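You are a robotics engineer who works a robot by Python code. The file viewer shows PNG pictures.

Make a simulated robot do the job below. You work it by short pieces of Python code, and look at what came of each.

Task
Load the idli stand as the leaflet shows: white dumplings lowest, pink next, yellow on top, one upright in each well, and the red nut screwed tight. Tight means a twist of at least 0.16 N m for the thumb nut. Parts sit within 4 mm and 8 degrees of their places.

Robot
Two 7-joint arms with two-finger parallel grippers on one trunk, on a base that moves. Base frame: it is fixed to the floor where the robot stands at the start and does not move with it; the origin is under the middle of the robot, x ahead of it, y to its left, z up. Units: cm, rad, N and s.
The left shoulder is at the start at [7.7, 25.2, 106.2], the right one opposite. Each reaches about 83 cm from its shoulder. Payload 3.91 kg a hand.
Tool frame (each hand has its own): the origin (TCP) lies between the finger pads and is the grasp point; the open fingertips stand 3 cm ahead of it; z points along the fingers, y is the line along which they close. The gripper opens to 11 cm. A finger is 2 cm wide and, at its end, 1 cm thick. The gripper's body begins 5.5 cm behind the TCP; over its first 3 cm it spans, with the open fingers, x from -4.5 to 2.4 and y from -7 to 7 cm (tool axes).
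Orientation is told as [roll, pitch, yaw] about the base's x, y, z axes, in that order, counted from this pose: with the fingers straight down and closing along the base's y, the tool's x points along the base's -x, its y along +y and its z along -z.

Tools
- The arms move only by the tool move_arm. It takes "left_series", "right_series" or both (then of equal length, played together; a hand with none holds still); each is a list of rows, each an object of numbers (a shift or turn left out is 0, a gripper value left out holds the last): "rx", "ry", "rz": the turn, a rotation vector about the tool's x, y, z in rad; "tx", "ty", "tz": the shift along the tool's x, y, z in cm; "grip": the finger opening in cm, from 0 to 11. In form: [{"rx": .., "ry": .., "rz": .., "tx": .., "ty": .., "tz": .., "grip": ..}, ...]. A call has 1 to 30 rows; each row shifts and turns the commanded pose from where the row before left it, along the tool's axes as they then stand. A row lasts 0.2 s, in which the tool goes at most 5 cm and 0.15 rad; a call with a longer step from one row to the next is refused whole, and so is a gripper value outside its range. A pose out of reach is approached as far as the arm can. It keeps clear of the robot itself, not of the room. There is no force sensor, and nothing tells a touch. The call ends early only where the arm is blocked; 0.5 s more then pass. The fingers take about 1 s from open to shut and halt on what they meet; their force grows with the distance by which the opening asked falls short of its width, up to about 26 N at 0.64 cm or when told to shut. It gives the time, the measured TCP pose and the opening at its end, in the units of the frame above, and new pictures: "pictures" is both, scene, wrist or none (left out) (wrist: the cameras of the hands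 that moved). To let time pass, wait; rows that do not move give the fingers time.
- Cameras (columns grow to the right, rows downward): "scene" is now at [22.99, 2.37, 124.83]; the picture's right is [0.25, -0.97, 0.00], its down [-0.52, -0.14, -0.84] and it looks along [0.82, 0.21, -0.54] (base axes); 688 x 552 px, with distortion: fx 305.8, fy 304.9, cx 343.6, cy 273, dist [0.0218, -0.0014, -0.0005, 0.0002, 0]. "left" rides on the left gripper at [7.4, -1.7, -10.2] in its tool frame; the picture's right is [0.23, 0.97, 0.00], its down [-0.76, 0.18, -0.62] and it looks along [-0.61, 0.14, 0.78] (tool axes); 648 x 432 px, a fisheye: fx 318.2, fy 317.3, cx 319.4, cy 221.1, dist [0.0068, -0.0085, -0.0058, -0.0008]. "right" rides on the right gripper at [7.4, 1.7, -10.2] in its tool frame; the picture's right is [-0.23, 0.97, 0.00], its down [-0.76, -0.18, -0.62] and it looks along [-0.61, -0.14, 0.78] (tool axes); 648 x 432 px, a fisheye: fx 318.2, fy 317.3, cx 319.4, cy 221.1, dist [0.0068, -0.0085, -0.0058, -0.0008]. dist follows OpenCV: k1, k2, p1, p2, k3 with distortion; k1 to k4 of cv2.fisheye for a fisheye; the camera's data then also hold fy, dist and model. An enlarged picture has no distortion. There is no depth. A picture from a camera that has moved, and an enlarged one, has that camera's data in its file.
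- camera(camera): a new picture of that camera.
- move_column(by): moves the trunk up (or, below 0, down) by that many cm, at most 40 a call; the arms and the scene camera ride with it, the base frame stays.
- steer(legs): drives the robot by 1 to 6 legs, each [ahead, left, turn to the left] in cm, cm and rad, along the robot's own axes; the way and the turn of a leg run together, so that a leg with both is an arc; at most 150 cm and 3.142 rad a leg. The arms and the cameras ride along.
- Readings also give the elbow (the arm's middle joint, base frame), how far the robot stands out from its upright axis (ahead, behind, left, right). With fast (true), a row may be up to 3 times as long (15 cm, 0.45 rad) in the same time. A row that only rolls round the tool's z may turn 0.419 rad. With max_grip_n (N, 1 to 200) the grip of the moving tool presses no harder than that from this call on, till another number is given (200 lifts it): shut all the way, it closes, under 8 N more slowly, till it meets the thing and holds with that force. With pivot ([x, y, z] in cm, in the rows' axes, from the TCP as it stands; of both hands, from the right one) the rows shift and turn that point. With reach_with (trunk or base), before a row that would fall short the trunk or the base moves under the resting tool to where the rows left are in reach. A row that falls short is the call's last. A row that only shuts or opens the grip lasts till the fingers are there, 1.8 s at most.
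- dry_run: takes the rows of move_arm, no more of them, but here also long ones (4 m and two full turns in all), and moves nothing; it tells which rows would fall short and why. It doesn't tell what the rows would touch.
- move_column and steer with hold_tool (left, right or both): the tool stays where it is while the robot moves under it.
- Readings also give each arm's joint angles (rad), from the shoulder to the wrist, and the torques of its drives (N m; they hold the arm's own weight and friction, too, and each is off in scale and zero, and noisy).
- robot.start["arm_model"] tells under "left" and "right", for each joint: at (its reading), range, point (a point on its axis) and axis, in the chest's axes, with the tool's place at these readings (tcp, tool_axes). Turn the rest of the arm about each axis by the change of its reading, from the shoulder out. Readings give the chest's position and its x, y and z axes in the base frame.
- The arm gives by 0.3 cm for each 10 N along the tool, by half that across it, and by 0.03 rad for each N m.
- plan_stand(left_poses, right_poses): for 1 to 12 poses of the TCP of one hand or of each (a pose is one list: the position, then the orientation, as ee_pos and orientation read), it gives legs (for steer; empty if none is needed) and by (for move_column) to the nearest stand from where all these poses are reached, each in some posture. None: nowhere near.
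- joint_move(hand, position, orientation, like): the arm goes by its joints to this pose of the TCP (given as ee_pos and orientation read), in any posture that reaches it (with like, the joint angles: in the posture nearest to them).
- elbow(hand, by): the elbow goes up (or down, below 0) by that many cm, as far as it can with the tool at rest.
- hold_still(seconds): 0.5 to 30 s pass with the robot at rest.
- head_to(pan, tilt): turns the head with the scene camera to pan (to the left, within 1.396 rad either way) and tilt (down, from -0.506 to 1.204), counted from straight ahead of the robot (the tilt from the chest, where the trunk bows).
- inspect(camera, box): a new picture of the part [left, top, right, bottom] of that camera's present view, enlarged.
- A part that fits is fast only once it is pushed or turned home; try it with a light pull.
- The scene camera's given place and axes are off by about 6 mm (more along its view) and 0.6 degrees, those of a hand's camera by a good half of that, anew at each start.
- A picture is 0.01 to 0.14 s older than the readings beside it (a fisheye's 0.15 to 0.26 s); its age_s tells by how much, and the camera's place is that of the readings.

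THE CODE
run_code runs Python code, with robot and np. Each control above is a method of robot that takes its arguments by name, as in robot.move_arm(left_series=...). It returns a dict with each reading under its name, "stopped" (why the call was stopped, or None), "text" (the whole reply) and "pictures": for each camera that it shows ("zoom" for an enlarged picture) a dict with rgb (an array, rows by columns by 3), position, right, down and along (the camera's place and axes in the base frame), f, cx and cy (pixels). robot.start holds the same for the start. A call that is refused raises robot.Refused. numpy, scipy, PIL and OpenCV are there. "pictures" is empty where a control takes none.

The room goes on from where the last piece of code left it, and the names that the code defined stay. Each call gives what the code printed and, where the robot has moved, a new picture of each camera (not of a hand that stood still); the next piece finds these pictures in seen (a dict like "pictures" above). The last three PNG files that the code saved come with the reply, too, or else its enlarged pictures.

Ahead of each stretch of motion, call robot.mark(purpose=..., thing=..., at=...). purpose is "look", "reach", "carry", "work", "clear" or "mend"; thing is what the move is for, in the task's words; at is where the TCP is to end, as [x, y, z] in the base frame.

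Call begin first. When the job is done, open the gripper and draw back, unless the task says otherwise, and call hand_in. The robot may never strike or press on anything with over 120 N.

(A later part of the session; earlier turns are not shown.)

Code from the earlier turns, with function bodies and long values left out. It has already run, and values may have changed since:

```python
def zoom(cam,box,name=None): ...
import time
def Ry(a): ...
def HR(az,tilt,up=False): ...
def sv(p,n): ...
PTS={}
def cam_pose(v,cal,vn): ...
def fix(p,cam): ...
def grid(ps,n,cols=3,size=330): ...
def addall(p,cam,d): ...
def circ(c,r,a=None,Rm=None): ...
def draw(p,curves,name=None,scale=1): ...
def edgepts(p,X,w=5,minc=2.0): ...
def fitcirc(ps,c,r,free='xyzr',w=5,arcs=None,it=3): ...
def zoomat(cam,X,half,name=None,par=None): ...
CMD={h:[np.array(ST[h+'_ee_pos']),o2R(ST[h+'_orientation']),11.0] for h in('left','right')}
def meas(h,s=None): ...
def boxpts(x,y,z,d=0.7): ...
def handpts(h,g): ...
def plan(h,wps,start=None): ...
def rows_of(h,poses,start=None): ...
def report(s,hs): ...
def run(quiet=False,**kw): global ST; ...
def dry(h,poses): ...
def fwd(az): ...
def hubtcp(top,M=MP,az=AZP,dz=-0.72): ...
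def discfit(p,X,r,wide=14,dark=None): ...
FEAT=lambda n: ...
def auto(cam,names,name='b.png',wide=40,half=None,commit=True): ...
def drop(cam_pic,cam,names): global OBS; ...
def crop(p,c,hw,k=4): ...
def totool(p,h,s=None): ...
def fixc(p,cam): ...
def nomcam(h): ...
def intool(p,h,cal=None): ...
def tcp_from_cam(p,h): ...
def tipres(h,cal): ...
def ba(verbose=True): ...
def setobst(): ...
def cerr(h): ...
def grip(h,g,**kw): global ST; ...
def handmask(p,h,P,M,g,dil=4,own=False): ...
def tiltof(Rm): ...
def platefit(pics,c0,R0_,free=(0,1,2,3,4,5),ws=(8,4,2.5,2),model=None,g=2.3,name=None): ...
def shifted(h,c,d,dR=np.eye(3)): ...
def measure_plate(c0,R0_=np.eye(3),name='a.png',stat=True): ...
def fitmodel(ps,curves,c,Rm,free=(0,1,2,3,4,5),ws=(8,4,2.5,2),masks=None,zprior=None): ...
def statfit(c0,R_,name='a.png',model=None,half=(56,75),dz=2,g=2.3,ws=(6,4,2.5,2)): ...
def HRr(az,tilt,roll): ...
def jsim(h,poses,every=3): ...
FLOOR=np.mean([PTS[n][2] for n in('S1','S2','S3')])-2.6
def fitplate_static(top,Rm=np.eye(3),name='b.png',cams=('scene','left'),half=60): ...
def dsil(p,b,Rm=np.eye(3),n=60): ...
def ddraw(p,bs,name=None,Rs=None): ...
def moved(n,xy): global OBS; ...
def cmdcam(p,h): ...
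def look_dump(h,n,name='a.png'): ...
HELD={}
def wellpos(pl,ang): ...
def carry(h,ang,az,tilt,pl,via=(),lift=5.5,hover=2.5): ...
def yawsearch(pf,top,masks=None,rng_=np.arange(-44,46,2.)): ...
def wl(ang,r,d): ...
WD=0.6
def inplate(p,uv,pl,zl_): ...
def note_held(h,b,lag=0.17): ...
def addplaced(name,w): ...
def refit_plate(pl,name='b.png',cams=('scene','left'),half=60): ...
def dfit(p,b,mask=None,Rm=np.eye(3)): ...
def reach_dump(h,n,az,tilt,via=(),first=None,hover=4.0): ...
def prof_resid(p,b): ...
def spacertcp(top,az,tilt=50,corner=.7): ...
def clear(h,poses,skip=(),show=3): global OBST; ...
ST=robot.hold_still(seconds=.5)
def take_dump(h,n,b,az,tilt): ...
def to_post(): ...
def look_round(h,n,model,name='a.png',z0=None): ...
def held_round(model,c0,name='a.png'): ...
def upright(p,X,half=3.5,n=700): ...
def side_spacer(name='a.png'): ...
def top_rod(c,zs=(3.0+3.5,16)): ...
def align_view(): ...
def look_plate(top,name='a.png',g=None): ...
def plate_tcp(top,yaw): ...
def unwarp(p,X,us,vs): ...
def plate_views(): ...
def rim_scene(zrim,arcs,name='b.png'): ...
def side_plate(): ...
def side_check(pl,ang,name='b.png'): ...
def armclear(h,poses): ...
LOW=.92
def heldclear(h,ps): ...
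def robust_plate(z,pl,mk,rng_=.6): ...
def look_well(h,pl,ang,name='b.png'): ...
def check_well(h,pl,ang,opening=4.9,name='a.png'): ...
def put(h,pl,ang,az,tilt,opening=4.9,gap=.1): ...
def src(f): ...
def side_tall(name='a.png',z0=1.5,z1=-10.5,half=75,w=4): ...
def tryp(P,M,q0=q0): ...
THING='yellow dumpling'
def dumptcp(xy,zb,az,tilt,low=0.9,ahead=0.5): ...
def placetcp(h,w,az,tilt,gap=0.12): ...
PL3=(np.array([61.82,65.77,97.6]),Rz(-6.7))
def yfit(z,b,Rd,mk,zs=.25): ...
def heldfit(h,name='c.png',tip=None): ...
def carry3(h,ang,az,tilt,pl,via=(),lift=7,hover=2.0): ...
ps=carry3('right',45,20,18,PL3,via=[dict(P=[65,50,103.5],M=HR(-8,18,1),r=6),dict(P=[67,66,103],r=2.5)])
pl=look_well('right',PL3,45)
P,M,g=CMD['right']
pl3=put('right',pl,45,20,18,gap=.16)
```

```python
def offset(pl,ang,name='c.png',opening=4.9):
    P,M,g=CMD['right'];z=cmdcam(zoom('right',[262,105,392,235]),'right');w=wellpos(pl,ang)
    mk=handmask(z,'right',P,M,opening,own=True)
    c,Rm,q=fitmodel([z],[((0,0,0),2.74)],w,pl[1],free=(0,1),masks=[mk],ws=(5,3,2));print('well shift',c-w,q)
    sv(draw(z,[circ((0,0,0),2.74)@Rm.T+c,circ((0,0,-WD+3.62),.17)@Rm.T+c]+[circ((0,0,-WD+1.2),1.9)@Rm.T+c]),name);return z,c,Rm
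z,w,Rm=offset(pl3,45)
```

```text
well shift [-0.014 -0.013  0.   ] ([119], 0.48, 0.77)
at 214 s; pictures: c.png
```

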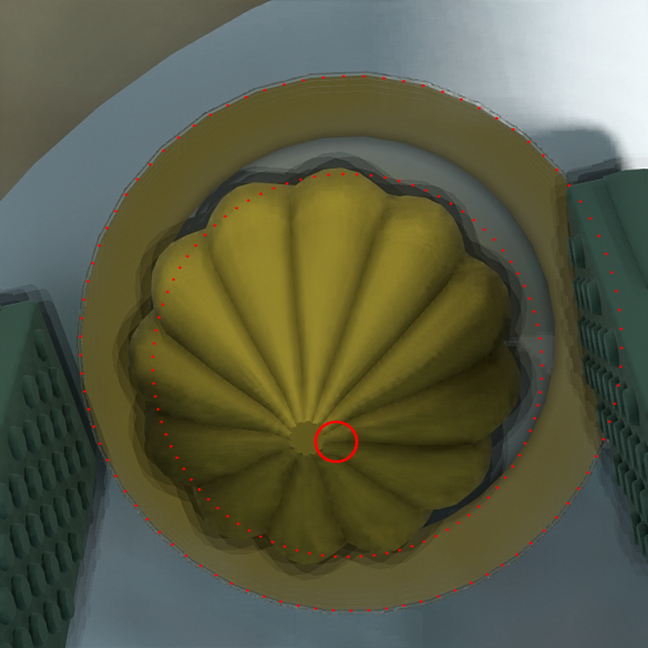

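```python
addplaced('y45',wellpos(PL3,45))
for n in['Y1','Y4']:
  for az in(-60,-50,-40,-30,-10,10):
    G,M=dumptcp(PTS[n],FLOOR,az,14,low=LOW);print(n,az,end='');clear('right',[(G,M,5.6)],skip=(n,n+'t','table'),show=2)
```

```text
Y1 -60 clearance [(('fingers', 'rim37'), (0.6, 0)), (('fingers', 'rim36'), (0.67, 0))] [(('body', 'Y2t'), (7.0, 0)), (('body', 'rim30'), (7.22, 0))]
Y1 -50 clearance [(('fingers', 'Y2'), (0.44, 0)), (('fingers', 'rim37'), (0.85, 0))] [(('body', 'Y2t'), (6.74, 0)), (('body', 'rim30'), (7.22, 0))]
Y1 -40 clearance [(('fingers', 'Y2'), (-0.02, 0)), (('fingers', 'Y2t'), (1.08, 0))] [(('body', 'Y2t'), (6.52, 0)), (('body', 'rim30'), (7.22, 0))]
Y1 -30 clearance [(('fingers', 'Y2'), (-0.18, 0)), (('fingers', 'Y2t'), (0.92, 0))] [(('body', 'Y2t'), (6.3, 0)), (('body', 'rim30'), (7.22, 0))]
Y1 -10 clearance [(('fingers', 'Y2'), (0.09, 0)), (('fingers', 'Y2t'), (0.69, 0))] [(('body', 'Y2t'), (5.81, 0)), (('body', 'Y2'), (7.09, 0))]
Y1 10 clearance [(('fingers', 'Y2'), (0.15, 0)), (('fingers', 'Y2t'), (0.34, 0))] [(('body', 'Y2t'), (5.33, 0)), (('body', 'Y2'), (6.61, 0))]
Y4 -60 clearance [(('fingers', 'S1'), (1.69, 0)), (('fingers', 'Y2'), (6.39, 0))] [(('body', 'Y2t'), (5.44, 0)), (('body', 'S1'), (5.83, 0))]
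Y4 -50 clearance [(('fingers', 'S1'), (2.27, 0)), (('fingers', 'Y2'), (6.9, 0))] [(('body', 'Y2t'), (5.7, 0)), (('body', 'S1'), (5.73, 0))]
Y4 -40 clearance [(('fingers', 'S1'), (2.8, 0)), (('fingers', 'Y2'), (7.41, 0))] [(('body', 'S1'), (5.72, 0)), (('body', 'Y2t'), (5.81, 0))]
Y4 -30 clearance [(('fingers', 'S1'), (3.26, 0)), (('fingers', 'Y2'), (7.01, 0))] [(('body', 'S1'), (5.72, 0)), (('body', 'Y2t'), (5.74, 0))]
Y4 -10 clearance [(('fingers', 'S1'), (4.29, 0)), (('fingers', 'Y2'), (5.84, 0))] [(('body', 'Y2t'), (5.18, 0)), (('body', 'S1'), (5.72, 0))]
Y4 10 clearance [(('fingers', 'S1'), (3.3, 0)), (('fingers', 'Y2'), (4.57, 0))] [(('body', 'Y2t'), (4.72, 0)), (('body', 'S1'), (5.72, 0))]
at 214 s; pictures: none, as the robot has not moved
```

```python
def reach3(n,az,tilt,wp,opening=4.9,hover=4.0,h='right'):
    G,M=dumptcp(PTS[n],FLOOR,az,tilt,low=LOW)
    ps=plan(h,list(wp)+[dict(P=G+[0,0,hover+2.5],M=M,r=2.5,g=opening),dict(P=G+[0,0,hover],v=1.6)])
    print(len(ps),'rows');clear(h,ps,show=4);clear(h,[(G,M,opening)],skip=(n,n+'t','table'),show=3);jsim(h,ps)
    robot.mark(purpose='reach',thing=THING,at=G.round(1).tolist());return ps
P0,M0,g0=CMD['right']
ps=reach3('Y1',-55,14,[dict(P=P0+[0,0,5],v=2,r=1.2),dict(P=[66,62,104.2],M=HR(10,17,1),r=3),dict(P=[61,50,102],M=HR(-12,15,1),r=4)])
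dry('right',ps)
```

```text
15 rows
 clearance [(('fingers', 'y45'), (0.9, 0)), (('fingers', 'y45t'), (1.36, 0)), (('fingers', 'Y1t'), (2.07, 14)), (('fingers', 'pl3'), (2.21, 0))] [(('body', 'rod'), (3.75, 0)), (('body', 'y45t'), (7.64, 0)), (('body', 'pl3'), (8.55, 9)), (('body', 'y45'), (8.87, 0))]
 clearance [(('fingers', 'Y2'), (0.81, 0)), (('fingers', 'rim37'), (1.0, 0)), (('fingers', 'rim36'), (1.07, 0))] [(('body', 'Y2t'), (6.87, 0)), (('body', 'rim30'), (7.22, 0)), (('body', 'rim31'), (7.22, 0))]
 model: margin 0.16 lowest elbow 107.2 miss 0.0 end q [ 1.73  0.81 -1.41  2.18  1.18 -1.8  -0.88]
every row is in reach
at 214 s; pictures: scene
```

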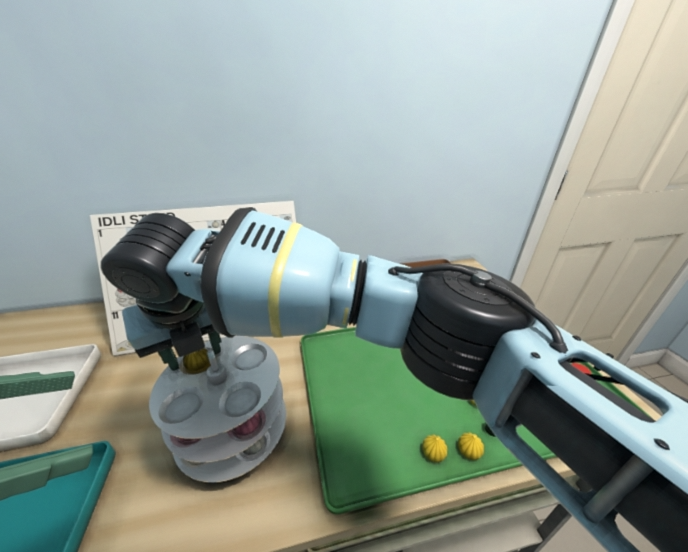

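```python
run(right=ps)
b,sc=look_dump('right','Y1')
PLm=refit_plate(PL3,cams=('scene',))
```

```text
right t 217.2 stopped None pos [51.36 34.51 90.39] err [-0.007 -0.081  0.064] rot err [3.296 1.128 2.579] grip 4.89 
  q [1.812, 0.819, -1.501, 2.175, 1.216, -1.742, -0.857] elbow [39.0, 8.81, 108.88] tq [19.22, 0.58, 5.64, 0.09, -0.05, -0.09, 0.31]
Y1 found at [51.384 34.594 82.253] off [-0.13   0.213] score (1.0, -0.04)
plate [61.934 65.819 97.55 ] (array([0.6 , 0.59]), np.float64(-6.6)) ([934], 0.2, 0.98)
at 217 s; pictures: scene, right, a.png, b.png
```

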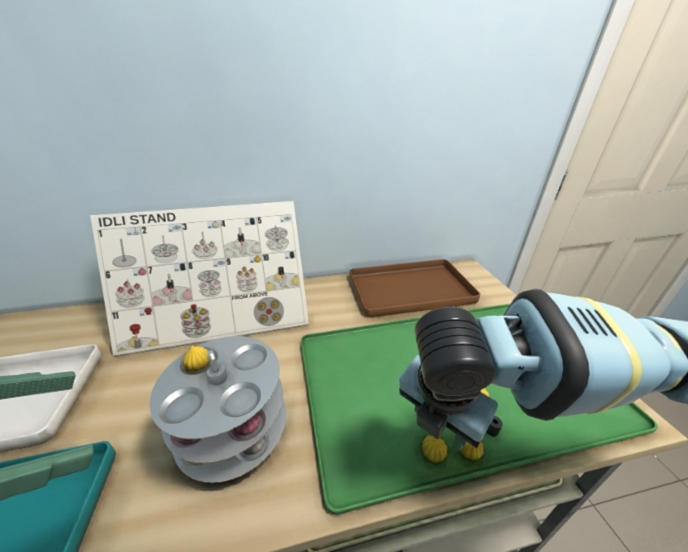

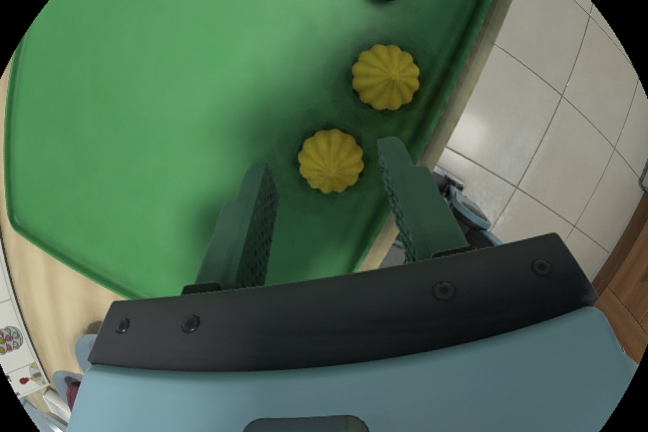

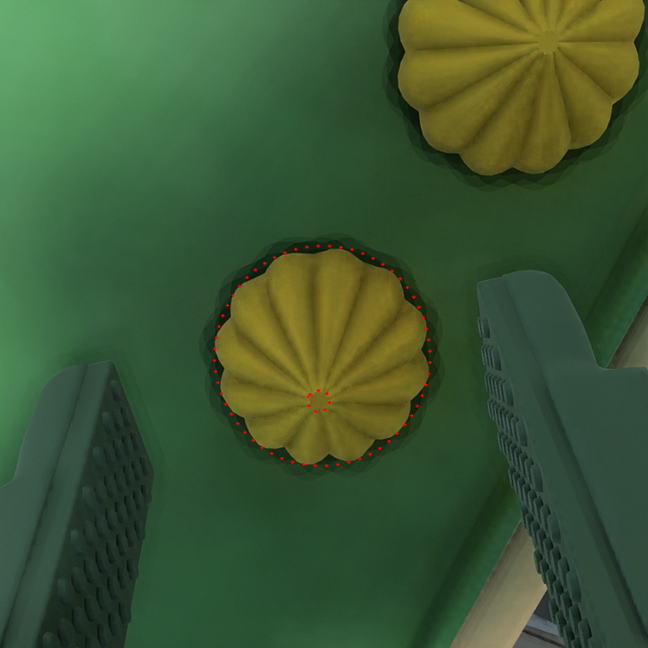

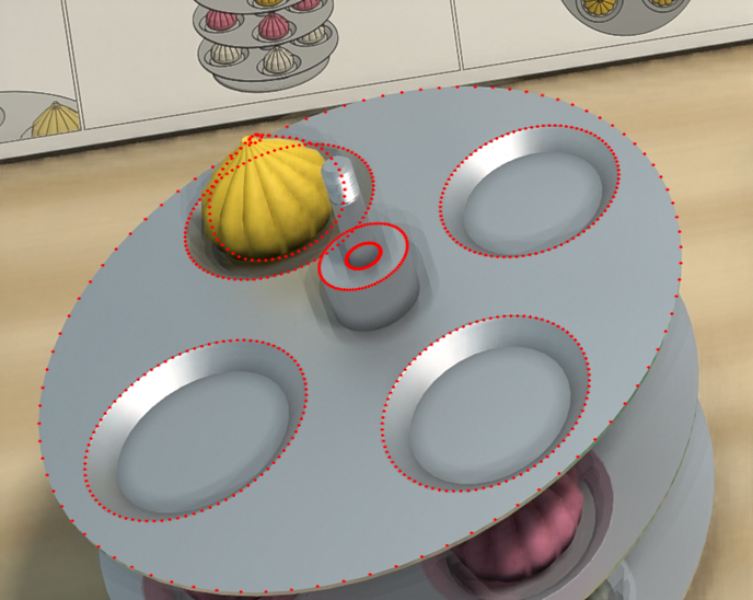

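```python
take_dump('right','Y1',b,-55,14)
H0=HELD['right']
ps=carry3('right',225,0,14,PL3,via=[dict(P=[55,50,103],M=HR(-12,14,1),r=5),dict(P=[57,60,102.8],r=2)])
dry('right',ps)
```

```text
err [-0.067 -0.024  0.014]
right grip 3.71 t 219.6 None
in hand [-0.609 -0.044  4.046] shift [ 0.112 -0.083  0.   ] (0.64, -0.03)
in hand [-0.525 -0.006  3.905] change (base axes) [-0.004 -0.061  0.157] outline 0.74
12 rows, T [57.131 62.405 99.236]
 clearance [(('fingers', 'pl3'), (2.26, 9)), (('fingers', 'rod'), (2.59, 9)), (('fingers', 'p225t'), (4.73, 9))] [(('body', 'rod'), (6.6, 9)), (('body', 'pl3'), (9.79, 9)), (('body', 'y45t'), (10.89, 9))]
 held dumpling [(1.5, 'pl3'), (2.5, 'pl3'), (3.1, 'pl3')]
 clearance [(('fingers', 'rod'), (2.56, 0)), (('fingers', 'p225t'), (3.08, 0)), (('fingers', 'p225'), (4.3, 0))] [(('body', 'rod'), (4.96, 0)), (('body', 'y45t'), (9.45, 0)), (('body', 'y45'), (9.93, 0))]
 model: margin 0.2 lowest elbow 108.3 miss 0.0 end q [ 2.04  0.06 -1.43  1.59  1.34 -1.7  -1.65]
every row is in reach
at 220 s; pictures: scene, right, c.png
```

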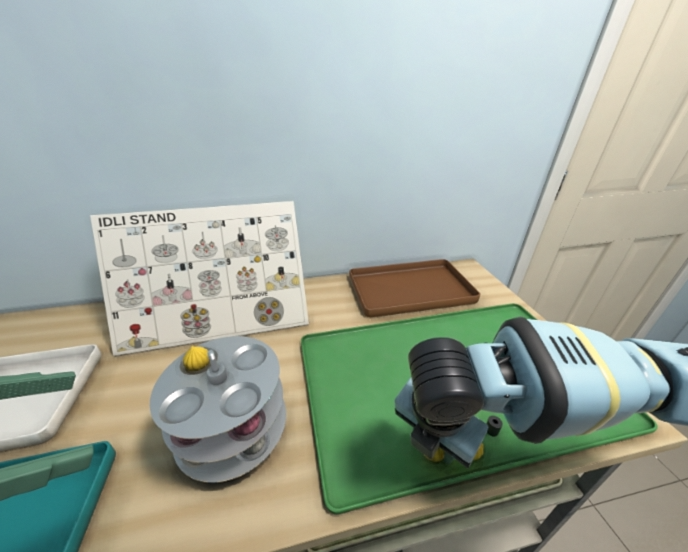

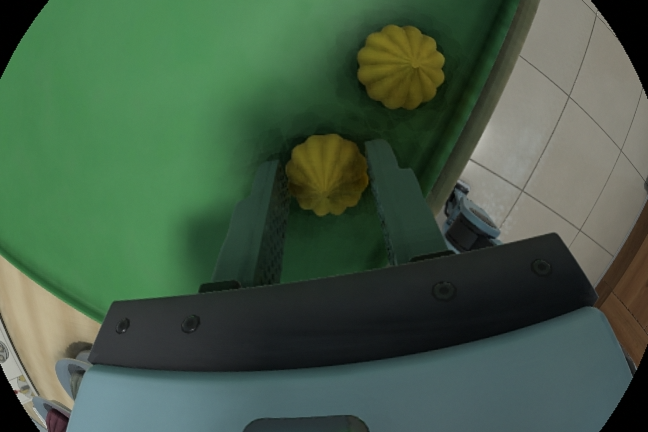

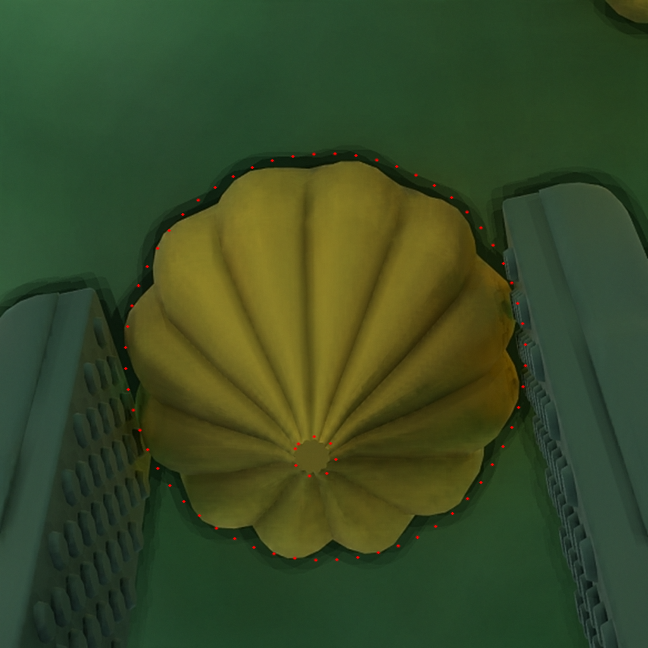

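```python
HELD['right']=(np.array([-0.58,-0.025,4.0]),HELD['right'][1]);H0=HELD['right']
ps=carry3('right',225,0,14,PL3,via=[dict(P=[55,50,103],M=HR(-12,14,1),r=5),dict(P=[57.15,62.4,103],r=2)],hover=1.3)
run(right=ps)
pl=look_well('right',PL3,225)
side_tall(z0=2,z1=-8,half=100,w=9);
P,M,g=CMD['right'];print('bottom over sheet',(P+M@H0[0])[2]-wellpos(pl,225)[2], placetcp('right',wellpos(pl,225),0,14,.12)[0]-P)
```

```text
13 rows, T [57.162 62.386 99.341]
 clearance [(('fingers', 'pl3'), (1.67, 10)), (('fingers', 'rod'), (2.57, 10)), (('fingers', 'p225t'), (4.15, 10))] [(('body', 'rod'), (6.07, 10)), (('body', 'pl3'), (9.2, 10)), (('body', 'y45t'), (10.42, 10))]
 held dumpling [(0.8, 'pl3'), (2.6, 'pl3'), (3.2, 'pl3')]
 clearance [(('fingers', 'rod'), (2.53, 0)), (('fingers', 'p225t'), (3.16, 0)), (('fingers', 'p225'), (4.4, 0))] [(('body', 'rod'), (5.02, 0)), (('body', 'y45t'), (9.5, 0)), (('body', 'y45'), (10.0, 0))]
 model: margin 0.2 lowest elbow 108.2 miss 0.0 end q [ 2.04  0.06 -1.44  1.59  1.33 -1.69 -1.65]
right t 222.7 stopped None pos [ 57.23  62.52 100.63] err [ 0.068  0.134 -0.011] rot err [-1.947  4.344  2.113] grip 3.71 
  q [2.08, 0.058, -1.48, 1.58, 1.381, -1.651, -1.646] elbow [48.09, 31.92, 116.12] tq [24.36, 0.6, 6.79, -1.45, -0.19, 0.12, 0.29]
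plate by hand camera [61.581 65.654 97.482] off [-0.239 -0.116 -0.118] (array([0.4 , 0.33]), np.float64(-6.7)) ([796], 0.2, 0.97)
in hand [-0.618 -0.042  4.062] change (base axes) [-0.022  0.017 -0.069] outline 0.76
bottom over sheet 0.8890865696171772 [-0.227 -0.145 -1.3  ]
at 223 s; pictures: scene, right, c.png, b.png, a.png
```

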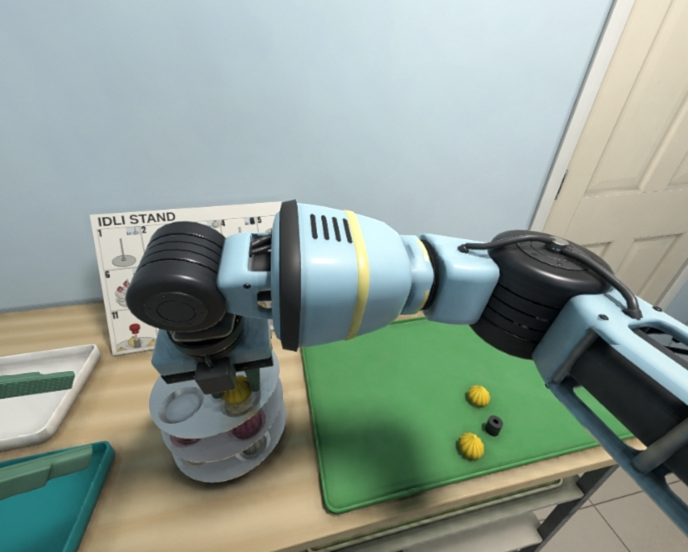

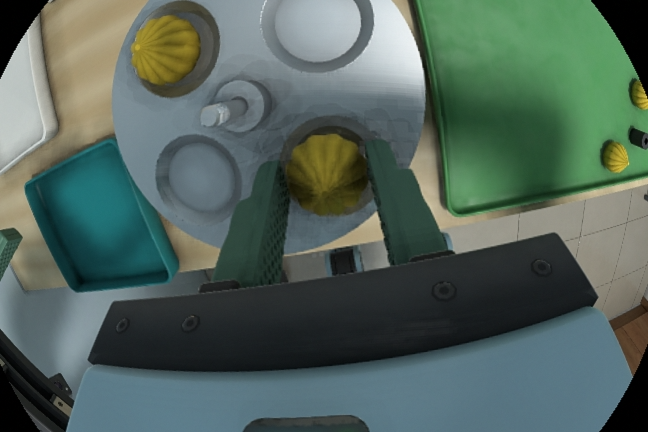

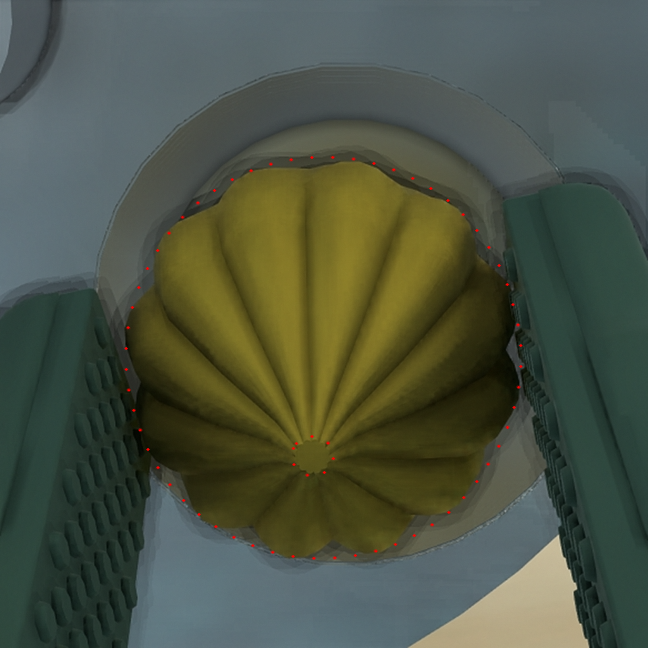

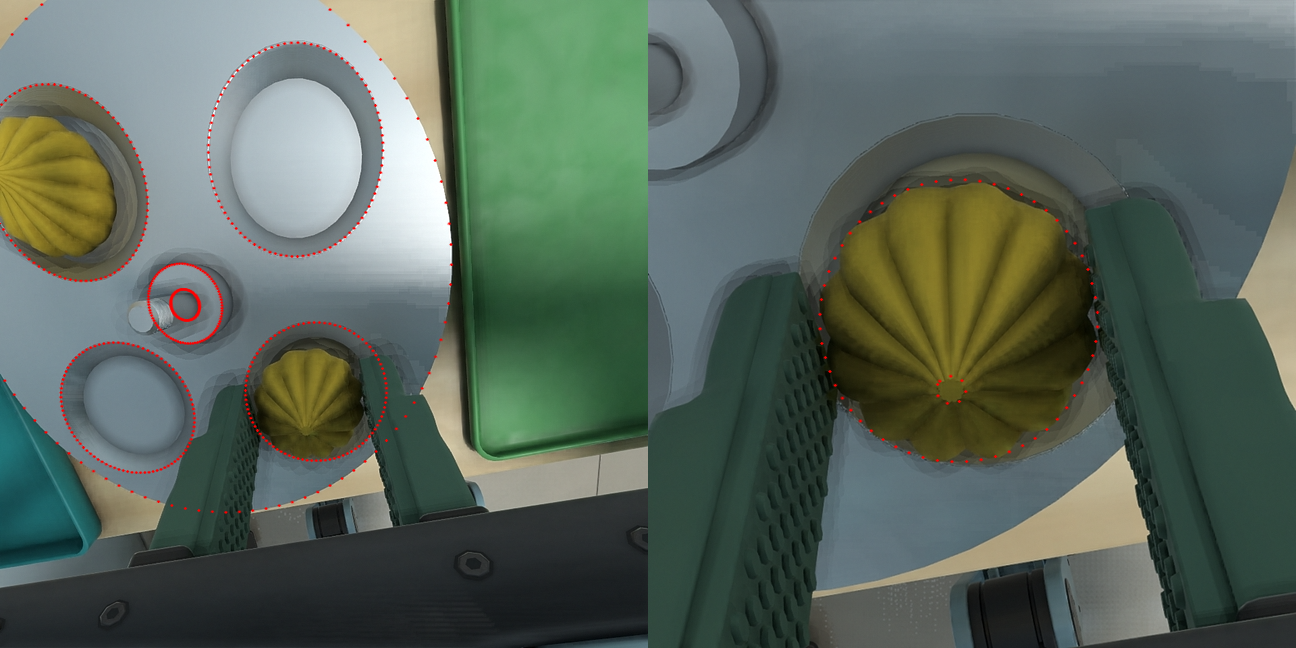

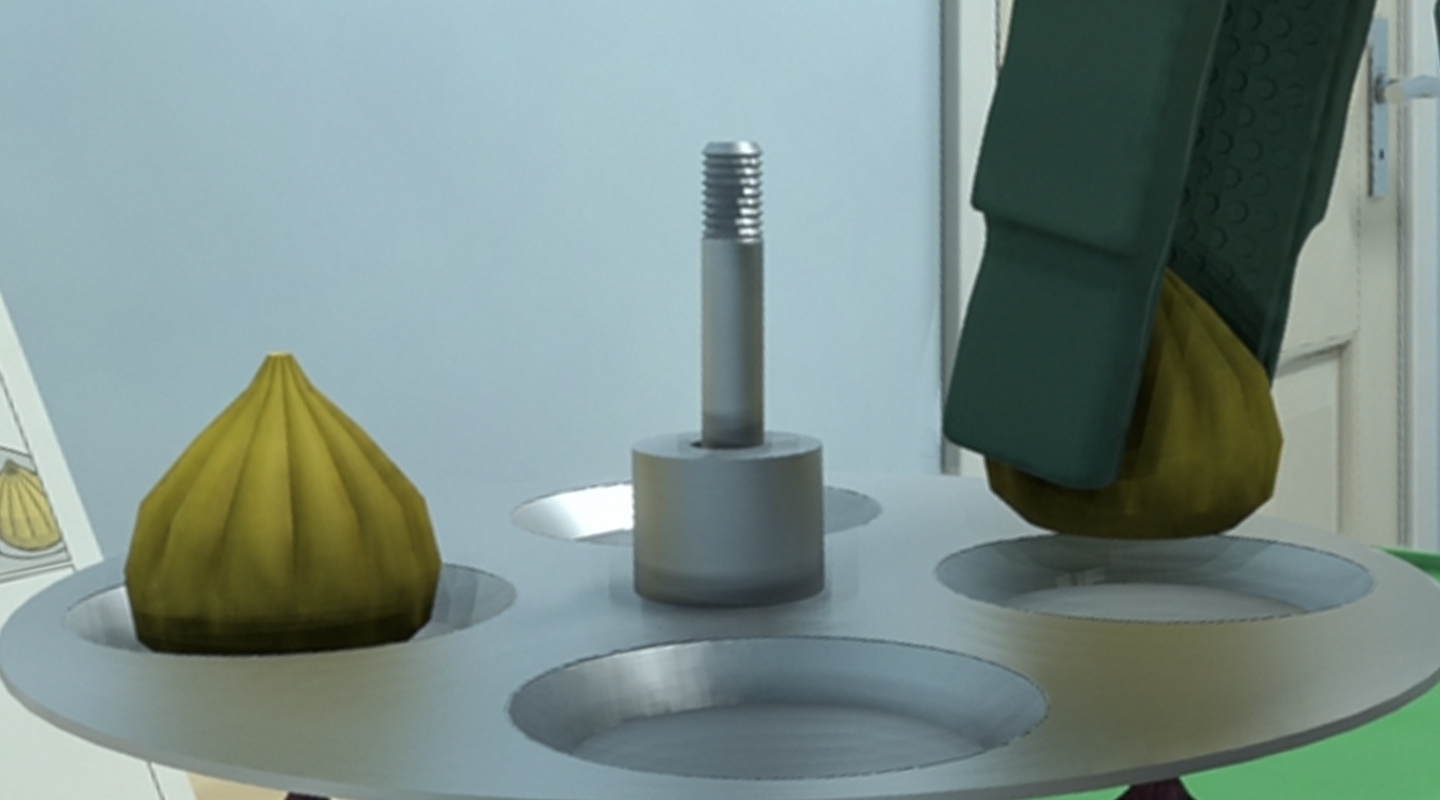

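```python
def put3(pl,ang,az,tilt,gap,k=.85,opening=4.9,h='right'):
    P,M,g=CMD[h];T,M=placetcp(h,wellpos(pl,ang),az,tilt,gap);T[:2]=P[:2]+k*(T-P)[:2];print('move',T-P)
    run(**{h:plan(h,[dict(P=T+[0,0,.6],v=.9),dict(P=T,v=.6)])},quiet=True)
    robot.mark(purpose='clear',thing=THING,at=(T+[0,0,5]).round(1).tolist())
    grip(h,opening);time.sleep(.4);return check_well(h,pl,ang,opening)
pl3=put3(pl,225,0,14,.21)
z,w,Rm=offset(pl3,225)
```

```text
move [-0.193 -0.123 -1.21 ]
right grip 4.92 t 224.1 None
plate now [0.06  0.108 0.   ] (array([-0.15, -0.01]), np.float64(-6.5)) ([779], 0.2, 0.97)
well shift [-0.003 -0.     0.   ] ([118], 0.49, 0.86)
at 224 s; pictures: scene, right, a.png, c.png
```

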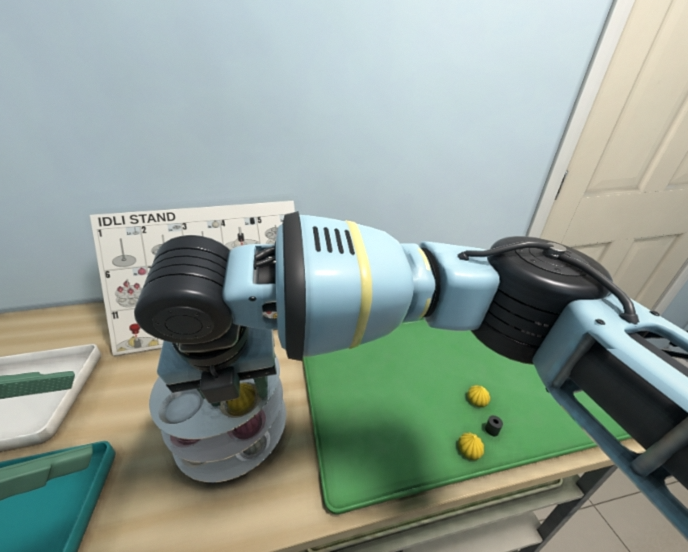

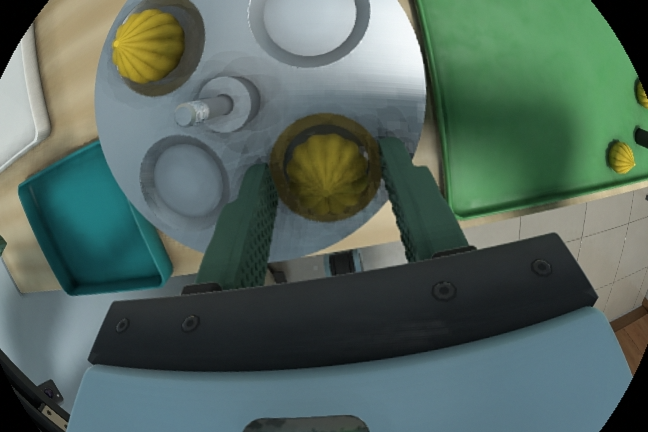

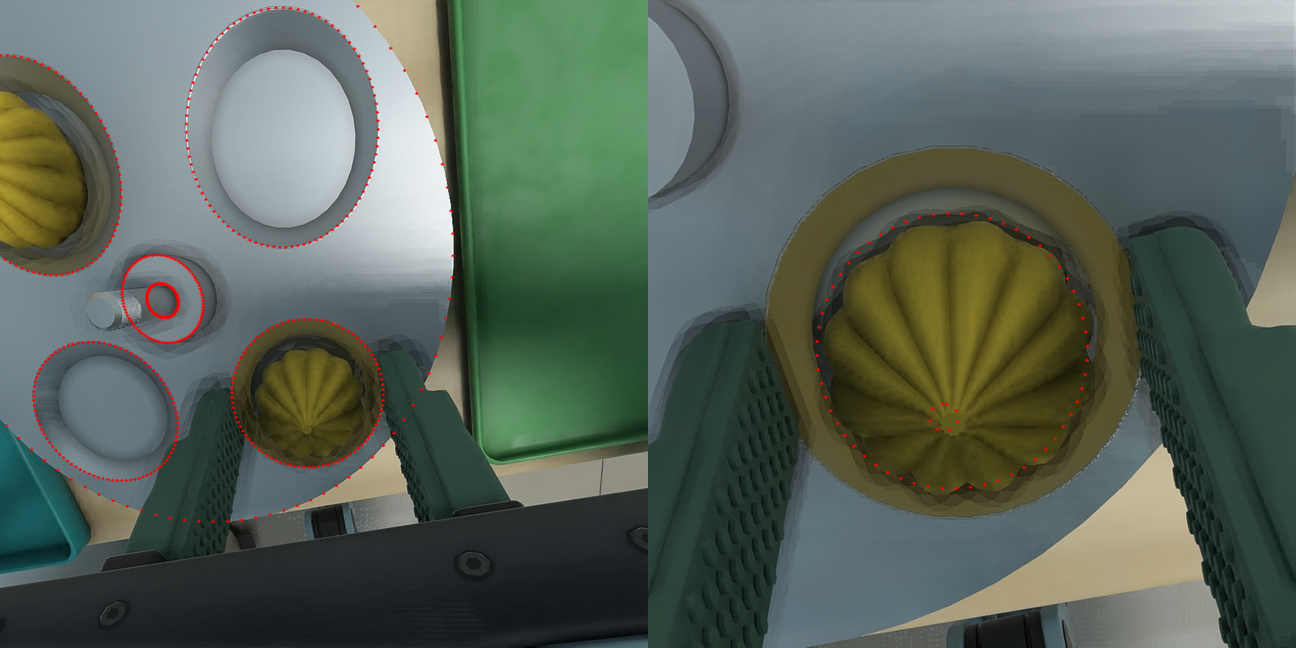

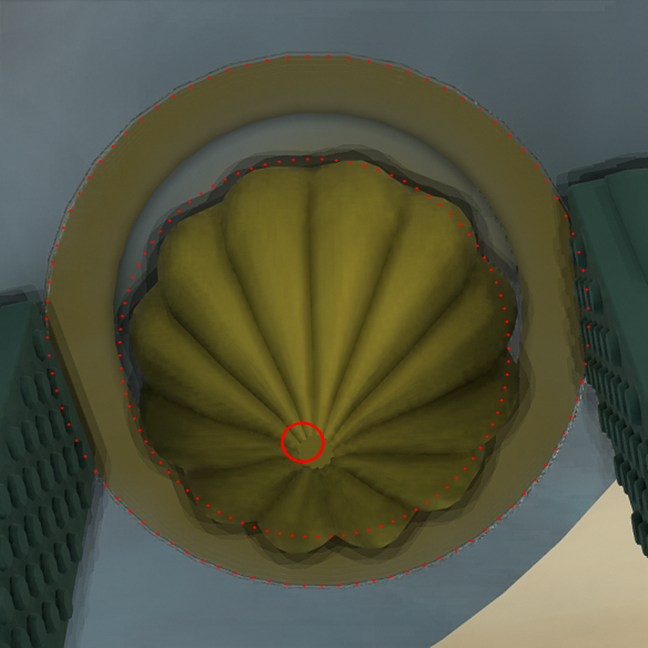

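```python
addplaced('y225',wellpos(PL3,225))
from scipy.spatial import cKDTree
def handgap(poses):
    PL_,ML_,gl=CMD['left'];L=np.vstack(list(handpts('left',gl).values()))@ML_.T+PL_;t=cKDTree(L)
    return round(float(min(t.query(np.vstack(list(handpts('right',g).values()))@M.T+P)[0].min() for P,M,g in poses)),1)
for tilt in(10,14,18):
  for az in(-20,-5,10,25,40):
    T=wellpos(PL3,135)+[0,0,3.6]-.45*fwd(az);M=HR(az,tilt,1);print(tilt,az,handgap([(T,M,4.9),(T+[0,0,4],M,4.9)]),tryp(T,M,np.array(ST['right_joint angles']))[:2])
```

```text
10 -20 3.1 (0.17, 0.0)
10 -5 2.9 (0.21, 0.0)
10 10 1.7 (0.24, 0.0)
10 25 1.0 (0.27, 0.0)
10 40 2.0 (0.29, 0.0)
14 -20 2.5 (0.17, 0.0)
14 -5 2.4 (0.21, 0.0)
14 10 1.3 (0.26, 0.0)
14 25 0.7 (0.3, 0.0)
14 40 1.9 (0.33, 0.0)
18 -20 1.9 (0.16, 0.0)
18 -5 2.1 (0.22, 0.0)
18 10 0.8 (0.27, 0.0)
18 25 0.3 (0.32, 0.0)
18 40 1.8 (0.36, 0.0)
at 224 s; pictures: none, as the robot has not moved
```

```python
P0,M0,g0=CMD['right']
ps=reach3('Y4',-15,12,[dict(P=P0+[0,0,5],v=2,r=1.5),dict(P=[57.5,50,102.5],r=4)])
dry('right',ps)
T=wellpos(PL3,135)+[0,0,3.5]-.45*fwd(-5);M=HR(-5,12,1)
dry('right',plan('right',[dict(P=P0+[0,0,5]),dict(P=T+[0,0,5],M=M),dict(P=T)]))
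```

```text
15 rows
 clearance [(('fingers', 'y225'), (1.11, 0)), (('fingers', 'y225t'), (1.4, 0)), (('fingers', 'Y4t'), (2.07, 14)), (('fingers', 'pl3'), (2.4, 0))] [(('body', 'rod'), (6.8, 0)), (('body', 'y225t'), (7.87, 0)), (('body', 'y225'), (9.21, 0)), (('body', 'Y2t'), (9.33, 14))]
 clearance [(('fingers', 'S1'), (3.98, 0)), (('fingers', 'Y2'), (6.31, 0)), (('fingers', 'Y2t'), (7.03, 0))] [(('body', 'Y2t'), (5.64, 0)), (('body', 'S1'), (5.91, 0)), (('body', 'Y2'), (6.72, 0))]
 model: margin 0.31 lowest elbow 111.2 miss 0.0 end q [ 1.85  1.11 -1.51  1.95  1.27 -1.41 -2.03]
every row is in reach
every row is in reach
at 224 s; pictures: scene
```

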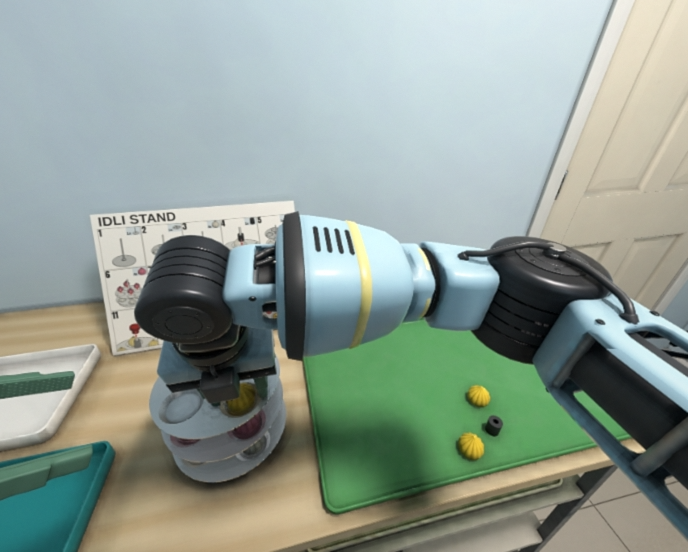

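```python
run(right=ps)
b,sc=look_dump('right','Y4')
PLm=refit_plate(PL3,cams=('scene',))
```

```text
right t 227.6 stopped None pos [58.35 22.33 90.4 ] err [0.036 0.135 0.085] rot err [-1.09  -0.287 -2.001] grip 4.92 
  q [1.831, 1.114, -1.489, 1.948, 1.265, -1.417, -2.032] elbow [31.83, 2.83, 111.11] tq [19.03, 1.07, 6.64, -0.28, -0.11, 0.11, 0.29]
Y4 found at [58.208 22.171 82.253] off [-0.247  0.013] score (1.0, -0.03)
plate [61.886 65.784 97.529] (array([-0.07,  0.08]), np.float64(-6.7)) ([904], 0.2, 0.97)
at 228 s; pictures: scene, right, a.png, b.png
```

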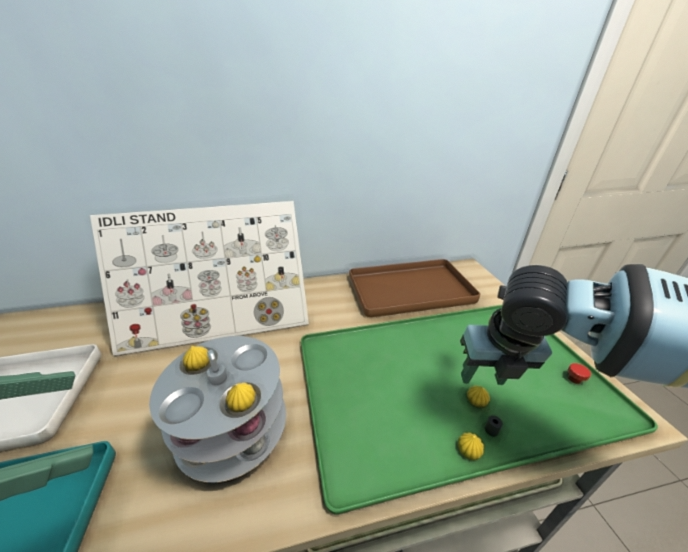

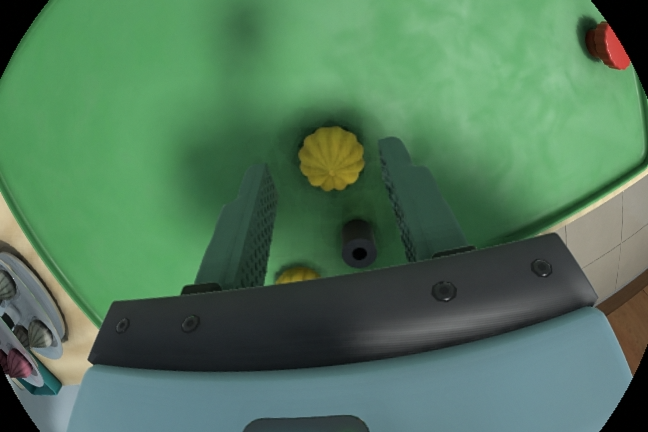

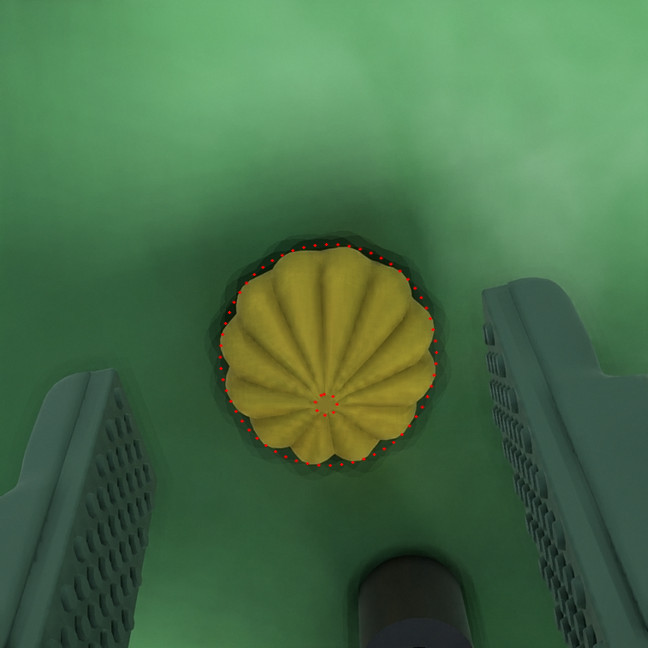

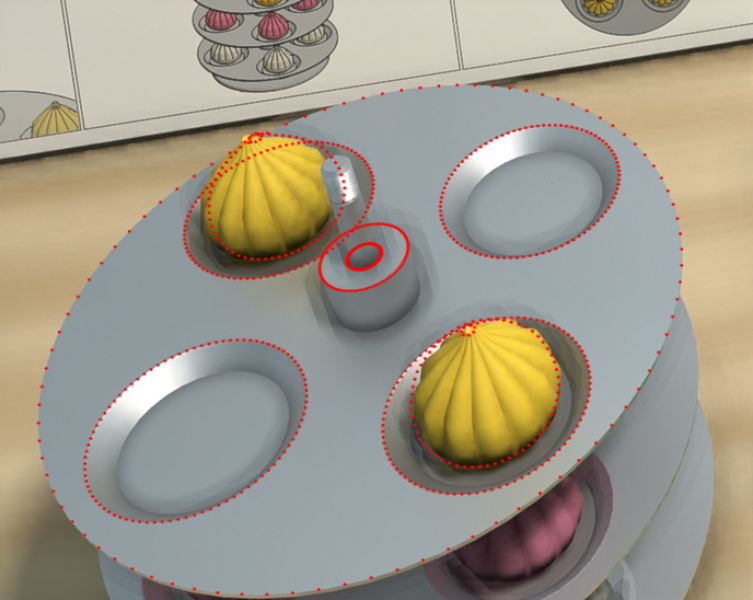

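```python
take_dump('right','Y4',b,-15,12)
H0=HELD['right']
PL3c=(PL3[0]+[-.15,-.03,-.05],PL3[1])
T,M=placetcp('right',wellpos(PL3c,135),-5,12)
ps=carry3('right',135,-5,12,PL3c,via=[dict(P=[57,52,104.8],M=HR(-8,12,1),r=6),dict(P=[57,64,104.6],r=2),dict(P=np.r_[T[:2],104.0],r=2)],hover=1.3)
print(handgap(ps));dry('right',ps)
```

```text
err [0.143 0.171 0.155]
right grip 3.75 t 230.0 None
in hand [-0.664 -0.043  4.012] shift [0.049 0.031 0.   ] (0.64, -0.03)
in hand [-0.632 -0.041  3.962] change (base axes) [ 0.02  -0.008  0.055] outline 0.76
17 rows, T [58.102 69.971 99.277]
 clearance [(('fingers', 'pl3'), (1.61, 14)), (('fingers', 'rod'), (2.17, 12)), (('fingers', 'y225t'), (2.49, 11))] [(('body', 'rod'), (5.59, 14)), (('body', 'y225t'), (7.03, 14)), (('body', 'y225'), (8.42, 14))]
 held dumpling [(0.7, 'pl3'), (1.6, 'y225t'), (1.8, 'y225t')]
 clearance [(('fingers', 'rod'), (2.08, 0)), (('fingers', 'y225'), (2.13, 0)), (('fingers', 'y225t'), (2.57, 0))] [(('body', 'rod'), (4.46, 0)), (('body', 'y225t'), (5.76, 0)), (('body', 'y225'), (7.15, 0))]
 model: margin 0.21 lowest elbow 110.9 miss 0.0 end q [ 2.09 -0.19 -1.49  1.24  1.4  -1.64 -1.64]
3.1
every row is in reach
at 230 s; pictures: scene, right, c.png
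```

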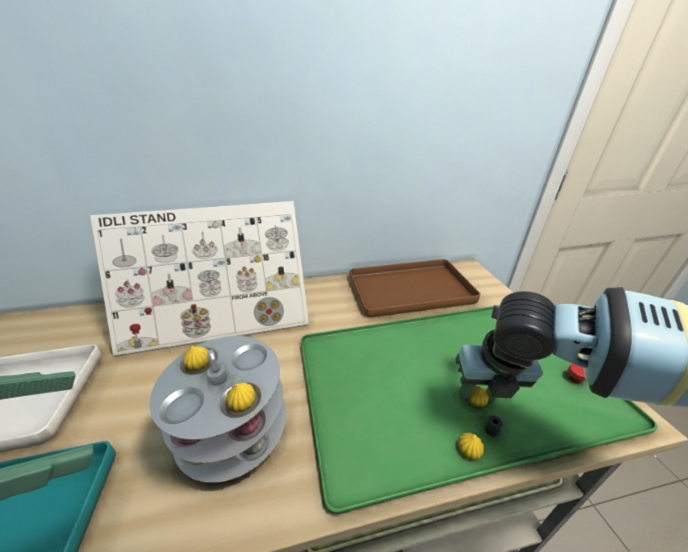

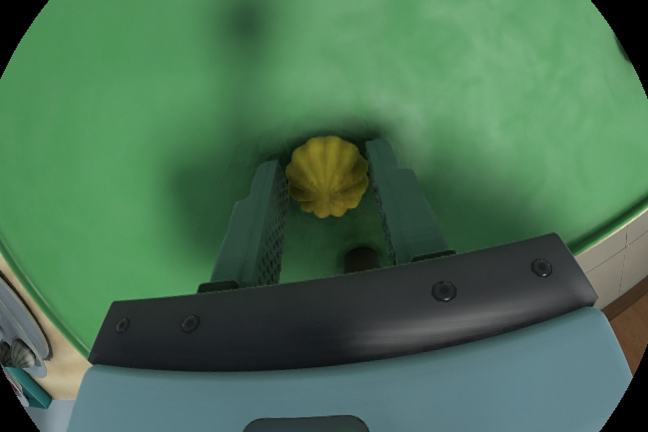

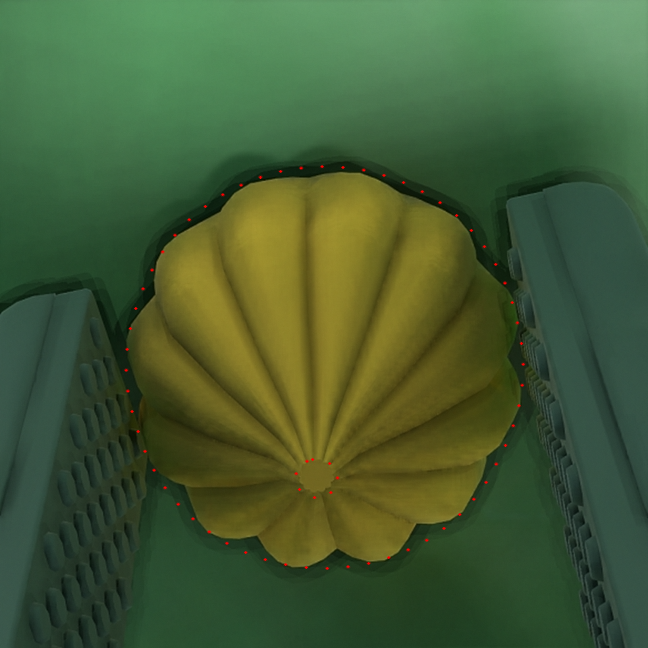

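```python
run(right=ps)
pl=look_well('right',PL3,135)
X=wellpos(PL3,135);z=fix(zoomat('left',X+[0,0,1.5],70),'left');sv(unwarp(z,X,np.linspace(-4,4,800),np.linspace(5,-2,700))[0],'a.png')
P,M,g=CMD['right'];print('bottom over sheet',(P+M@HELD['right'][0])[2]-wellpos(pl,135)[2], placetcp('right',wellpos(pl,135),-5,12,.12)[0]-P)
```

```text
right t 233.8 stopped None pos [ 58.06  70.1  100.48] err [-0.042  0.129 -0.097] rot err [-0.851  1.518  2.467] grip 3.75 
  q [2.089, -0.194, -1.484, 1.236, 1.393, -1.648, -1.649] elbow [46.94, 40.7, 116.51] tq [24.65, 0.86, 6.05, -0.99, -0.11, 0.14, 0.31]
plate by hand camera [61.648 65.805 97.081] off [-0.172  0.035 -0.519] (array([0. , 0.1]), np.float64(-6.8)) ([747], 0.2, 0.96)
in hand [-0.678 -0.044  4.063] change (base axes) [-0.024  0.006 -0.108] outline 0.76
bottom over sheet 1.1882689084530966 [ 0.009  0.062 -1.668]
at 234 s; pictures: scene, right, c.png, b.png, a.png
```

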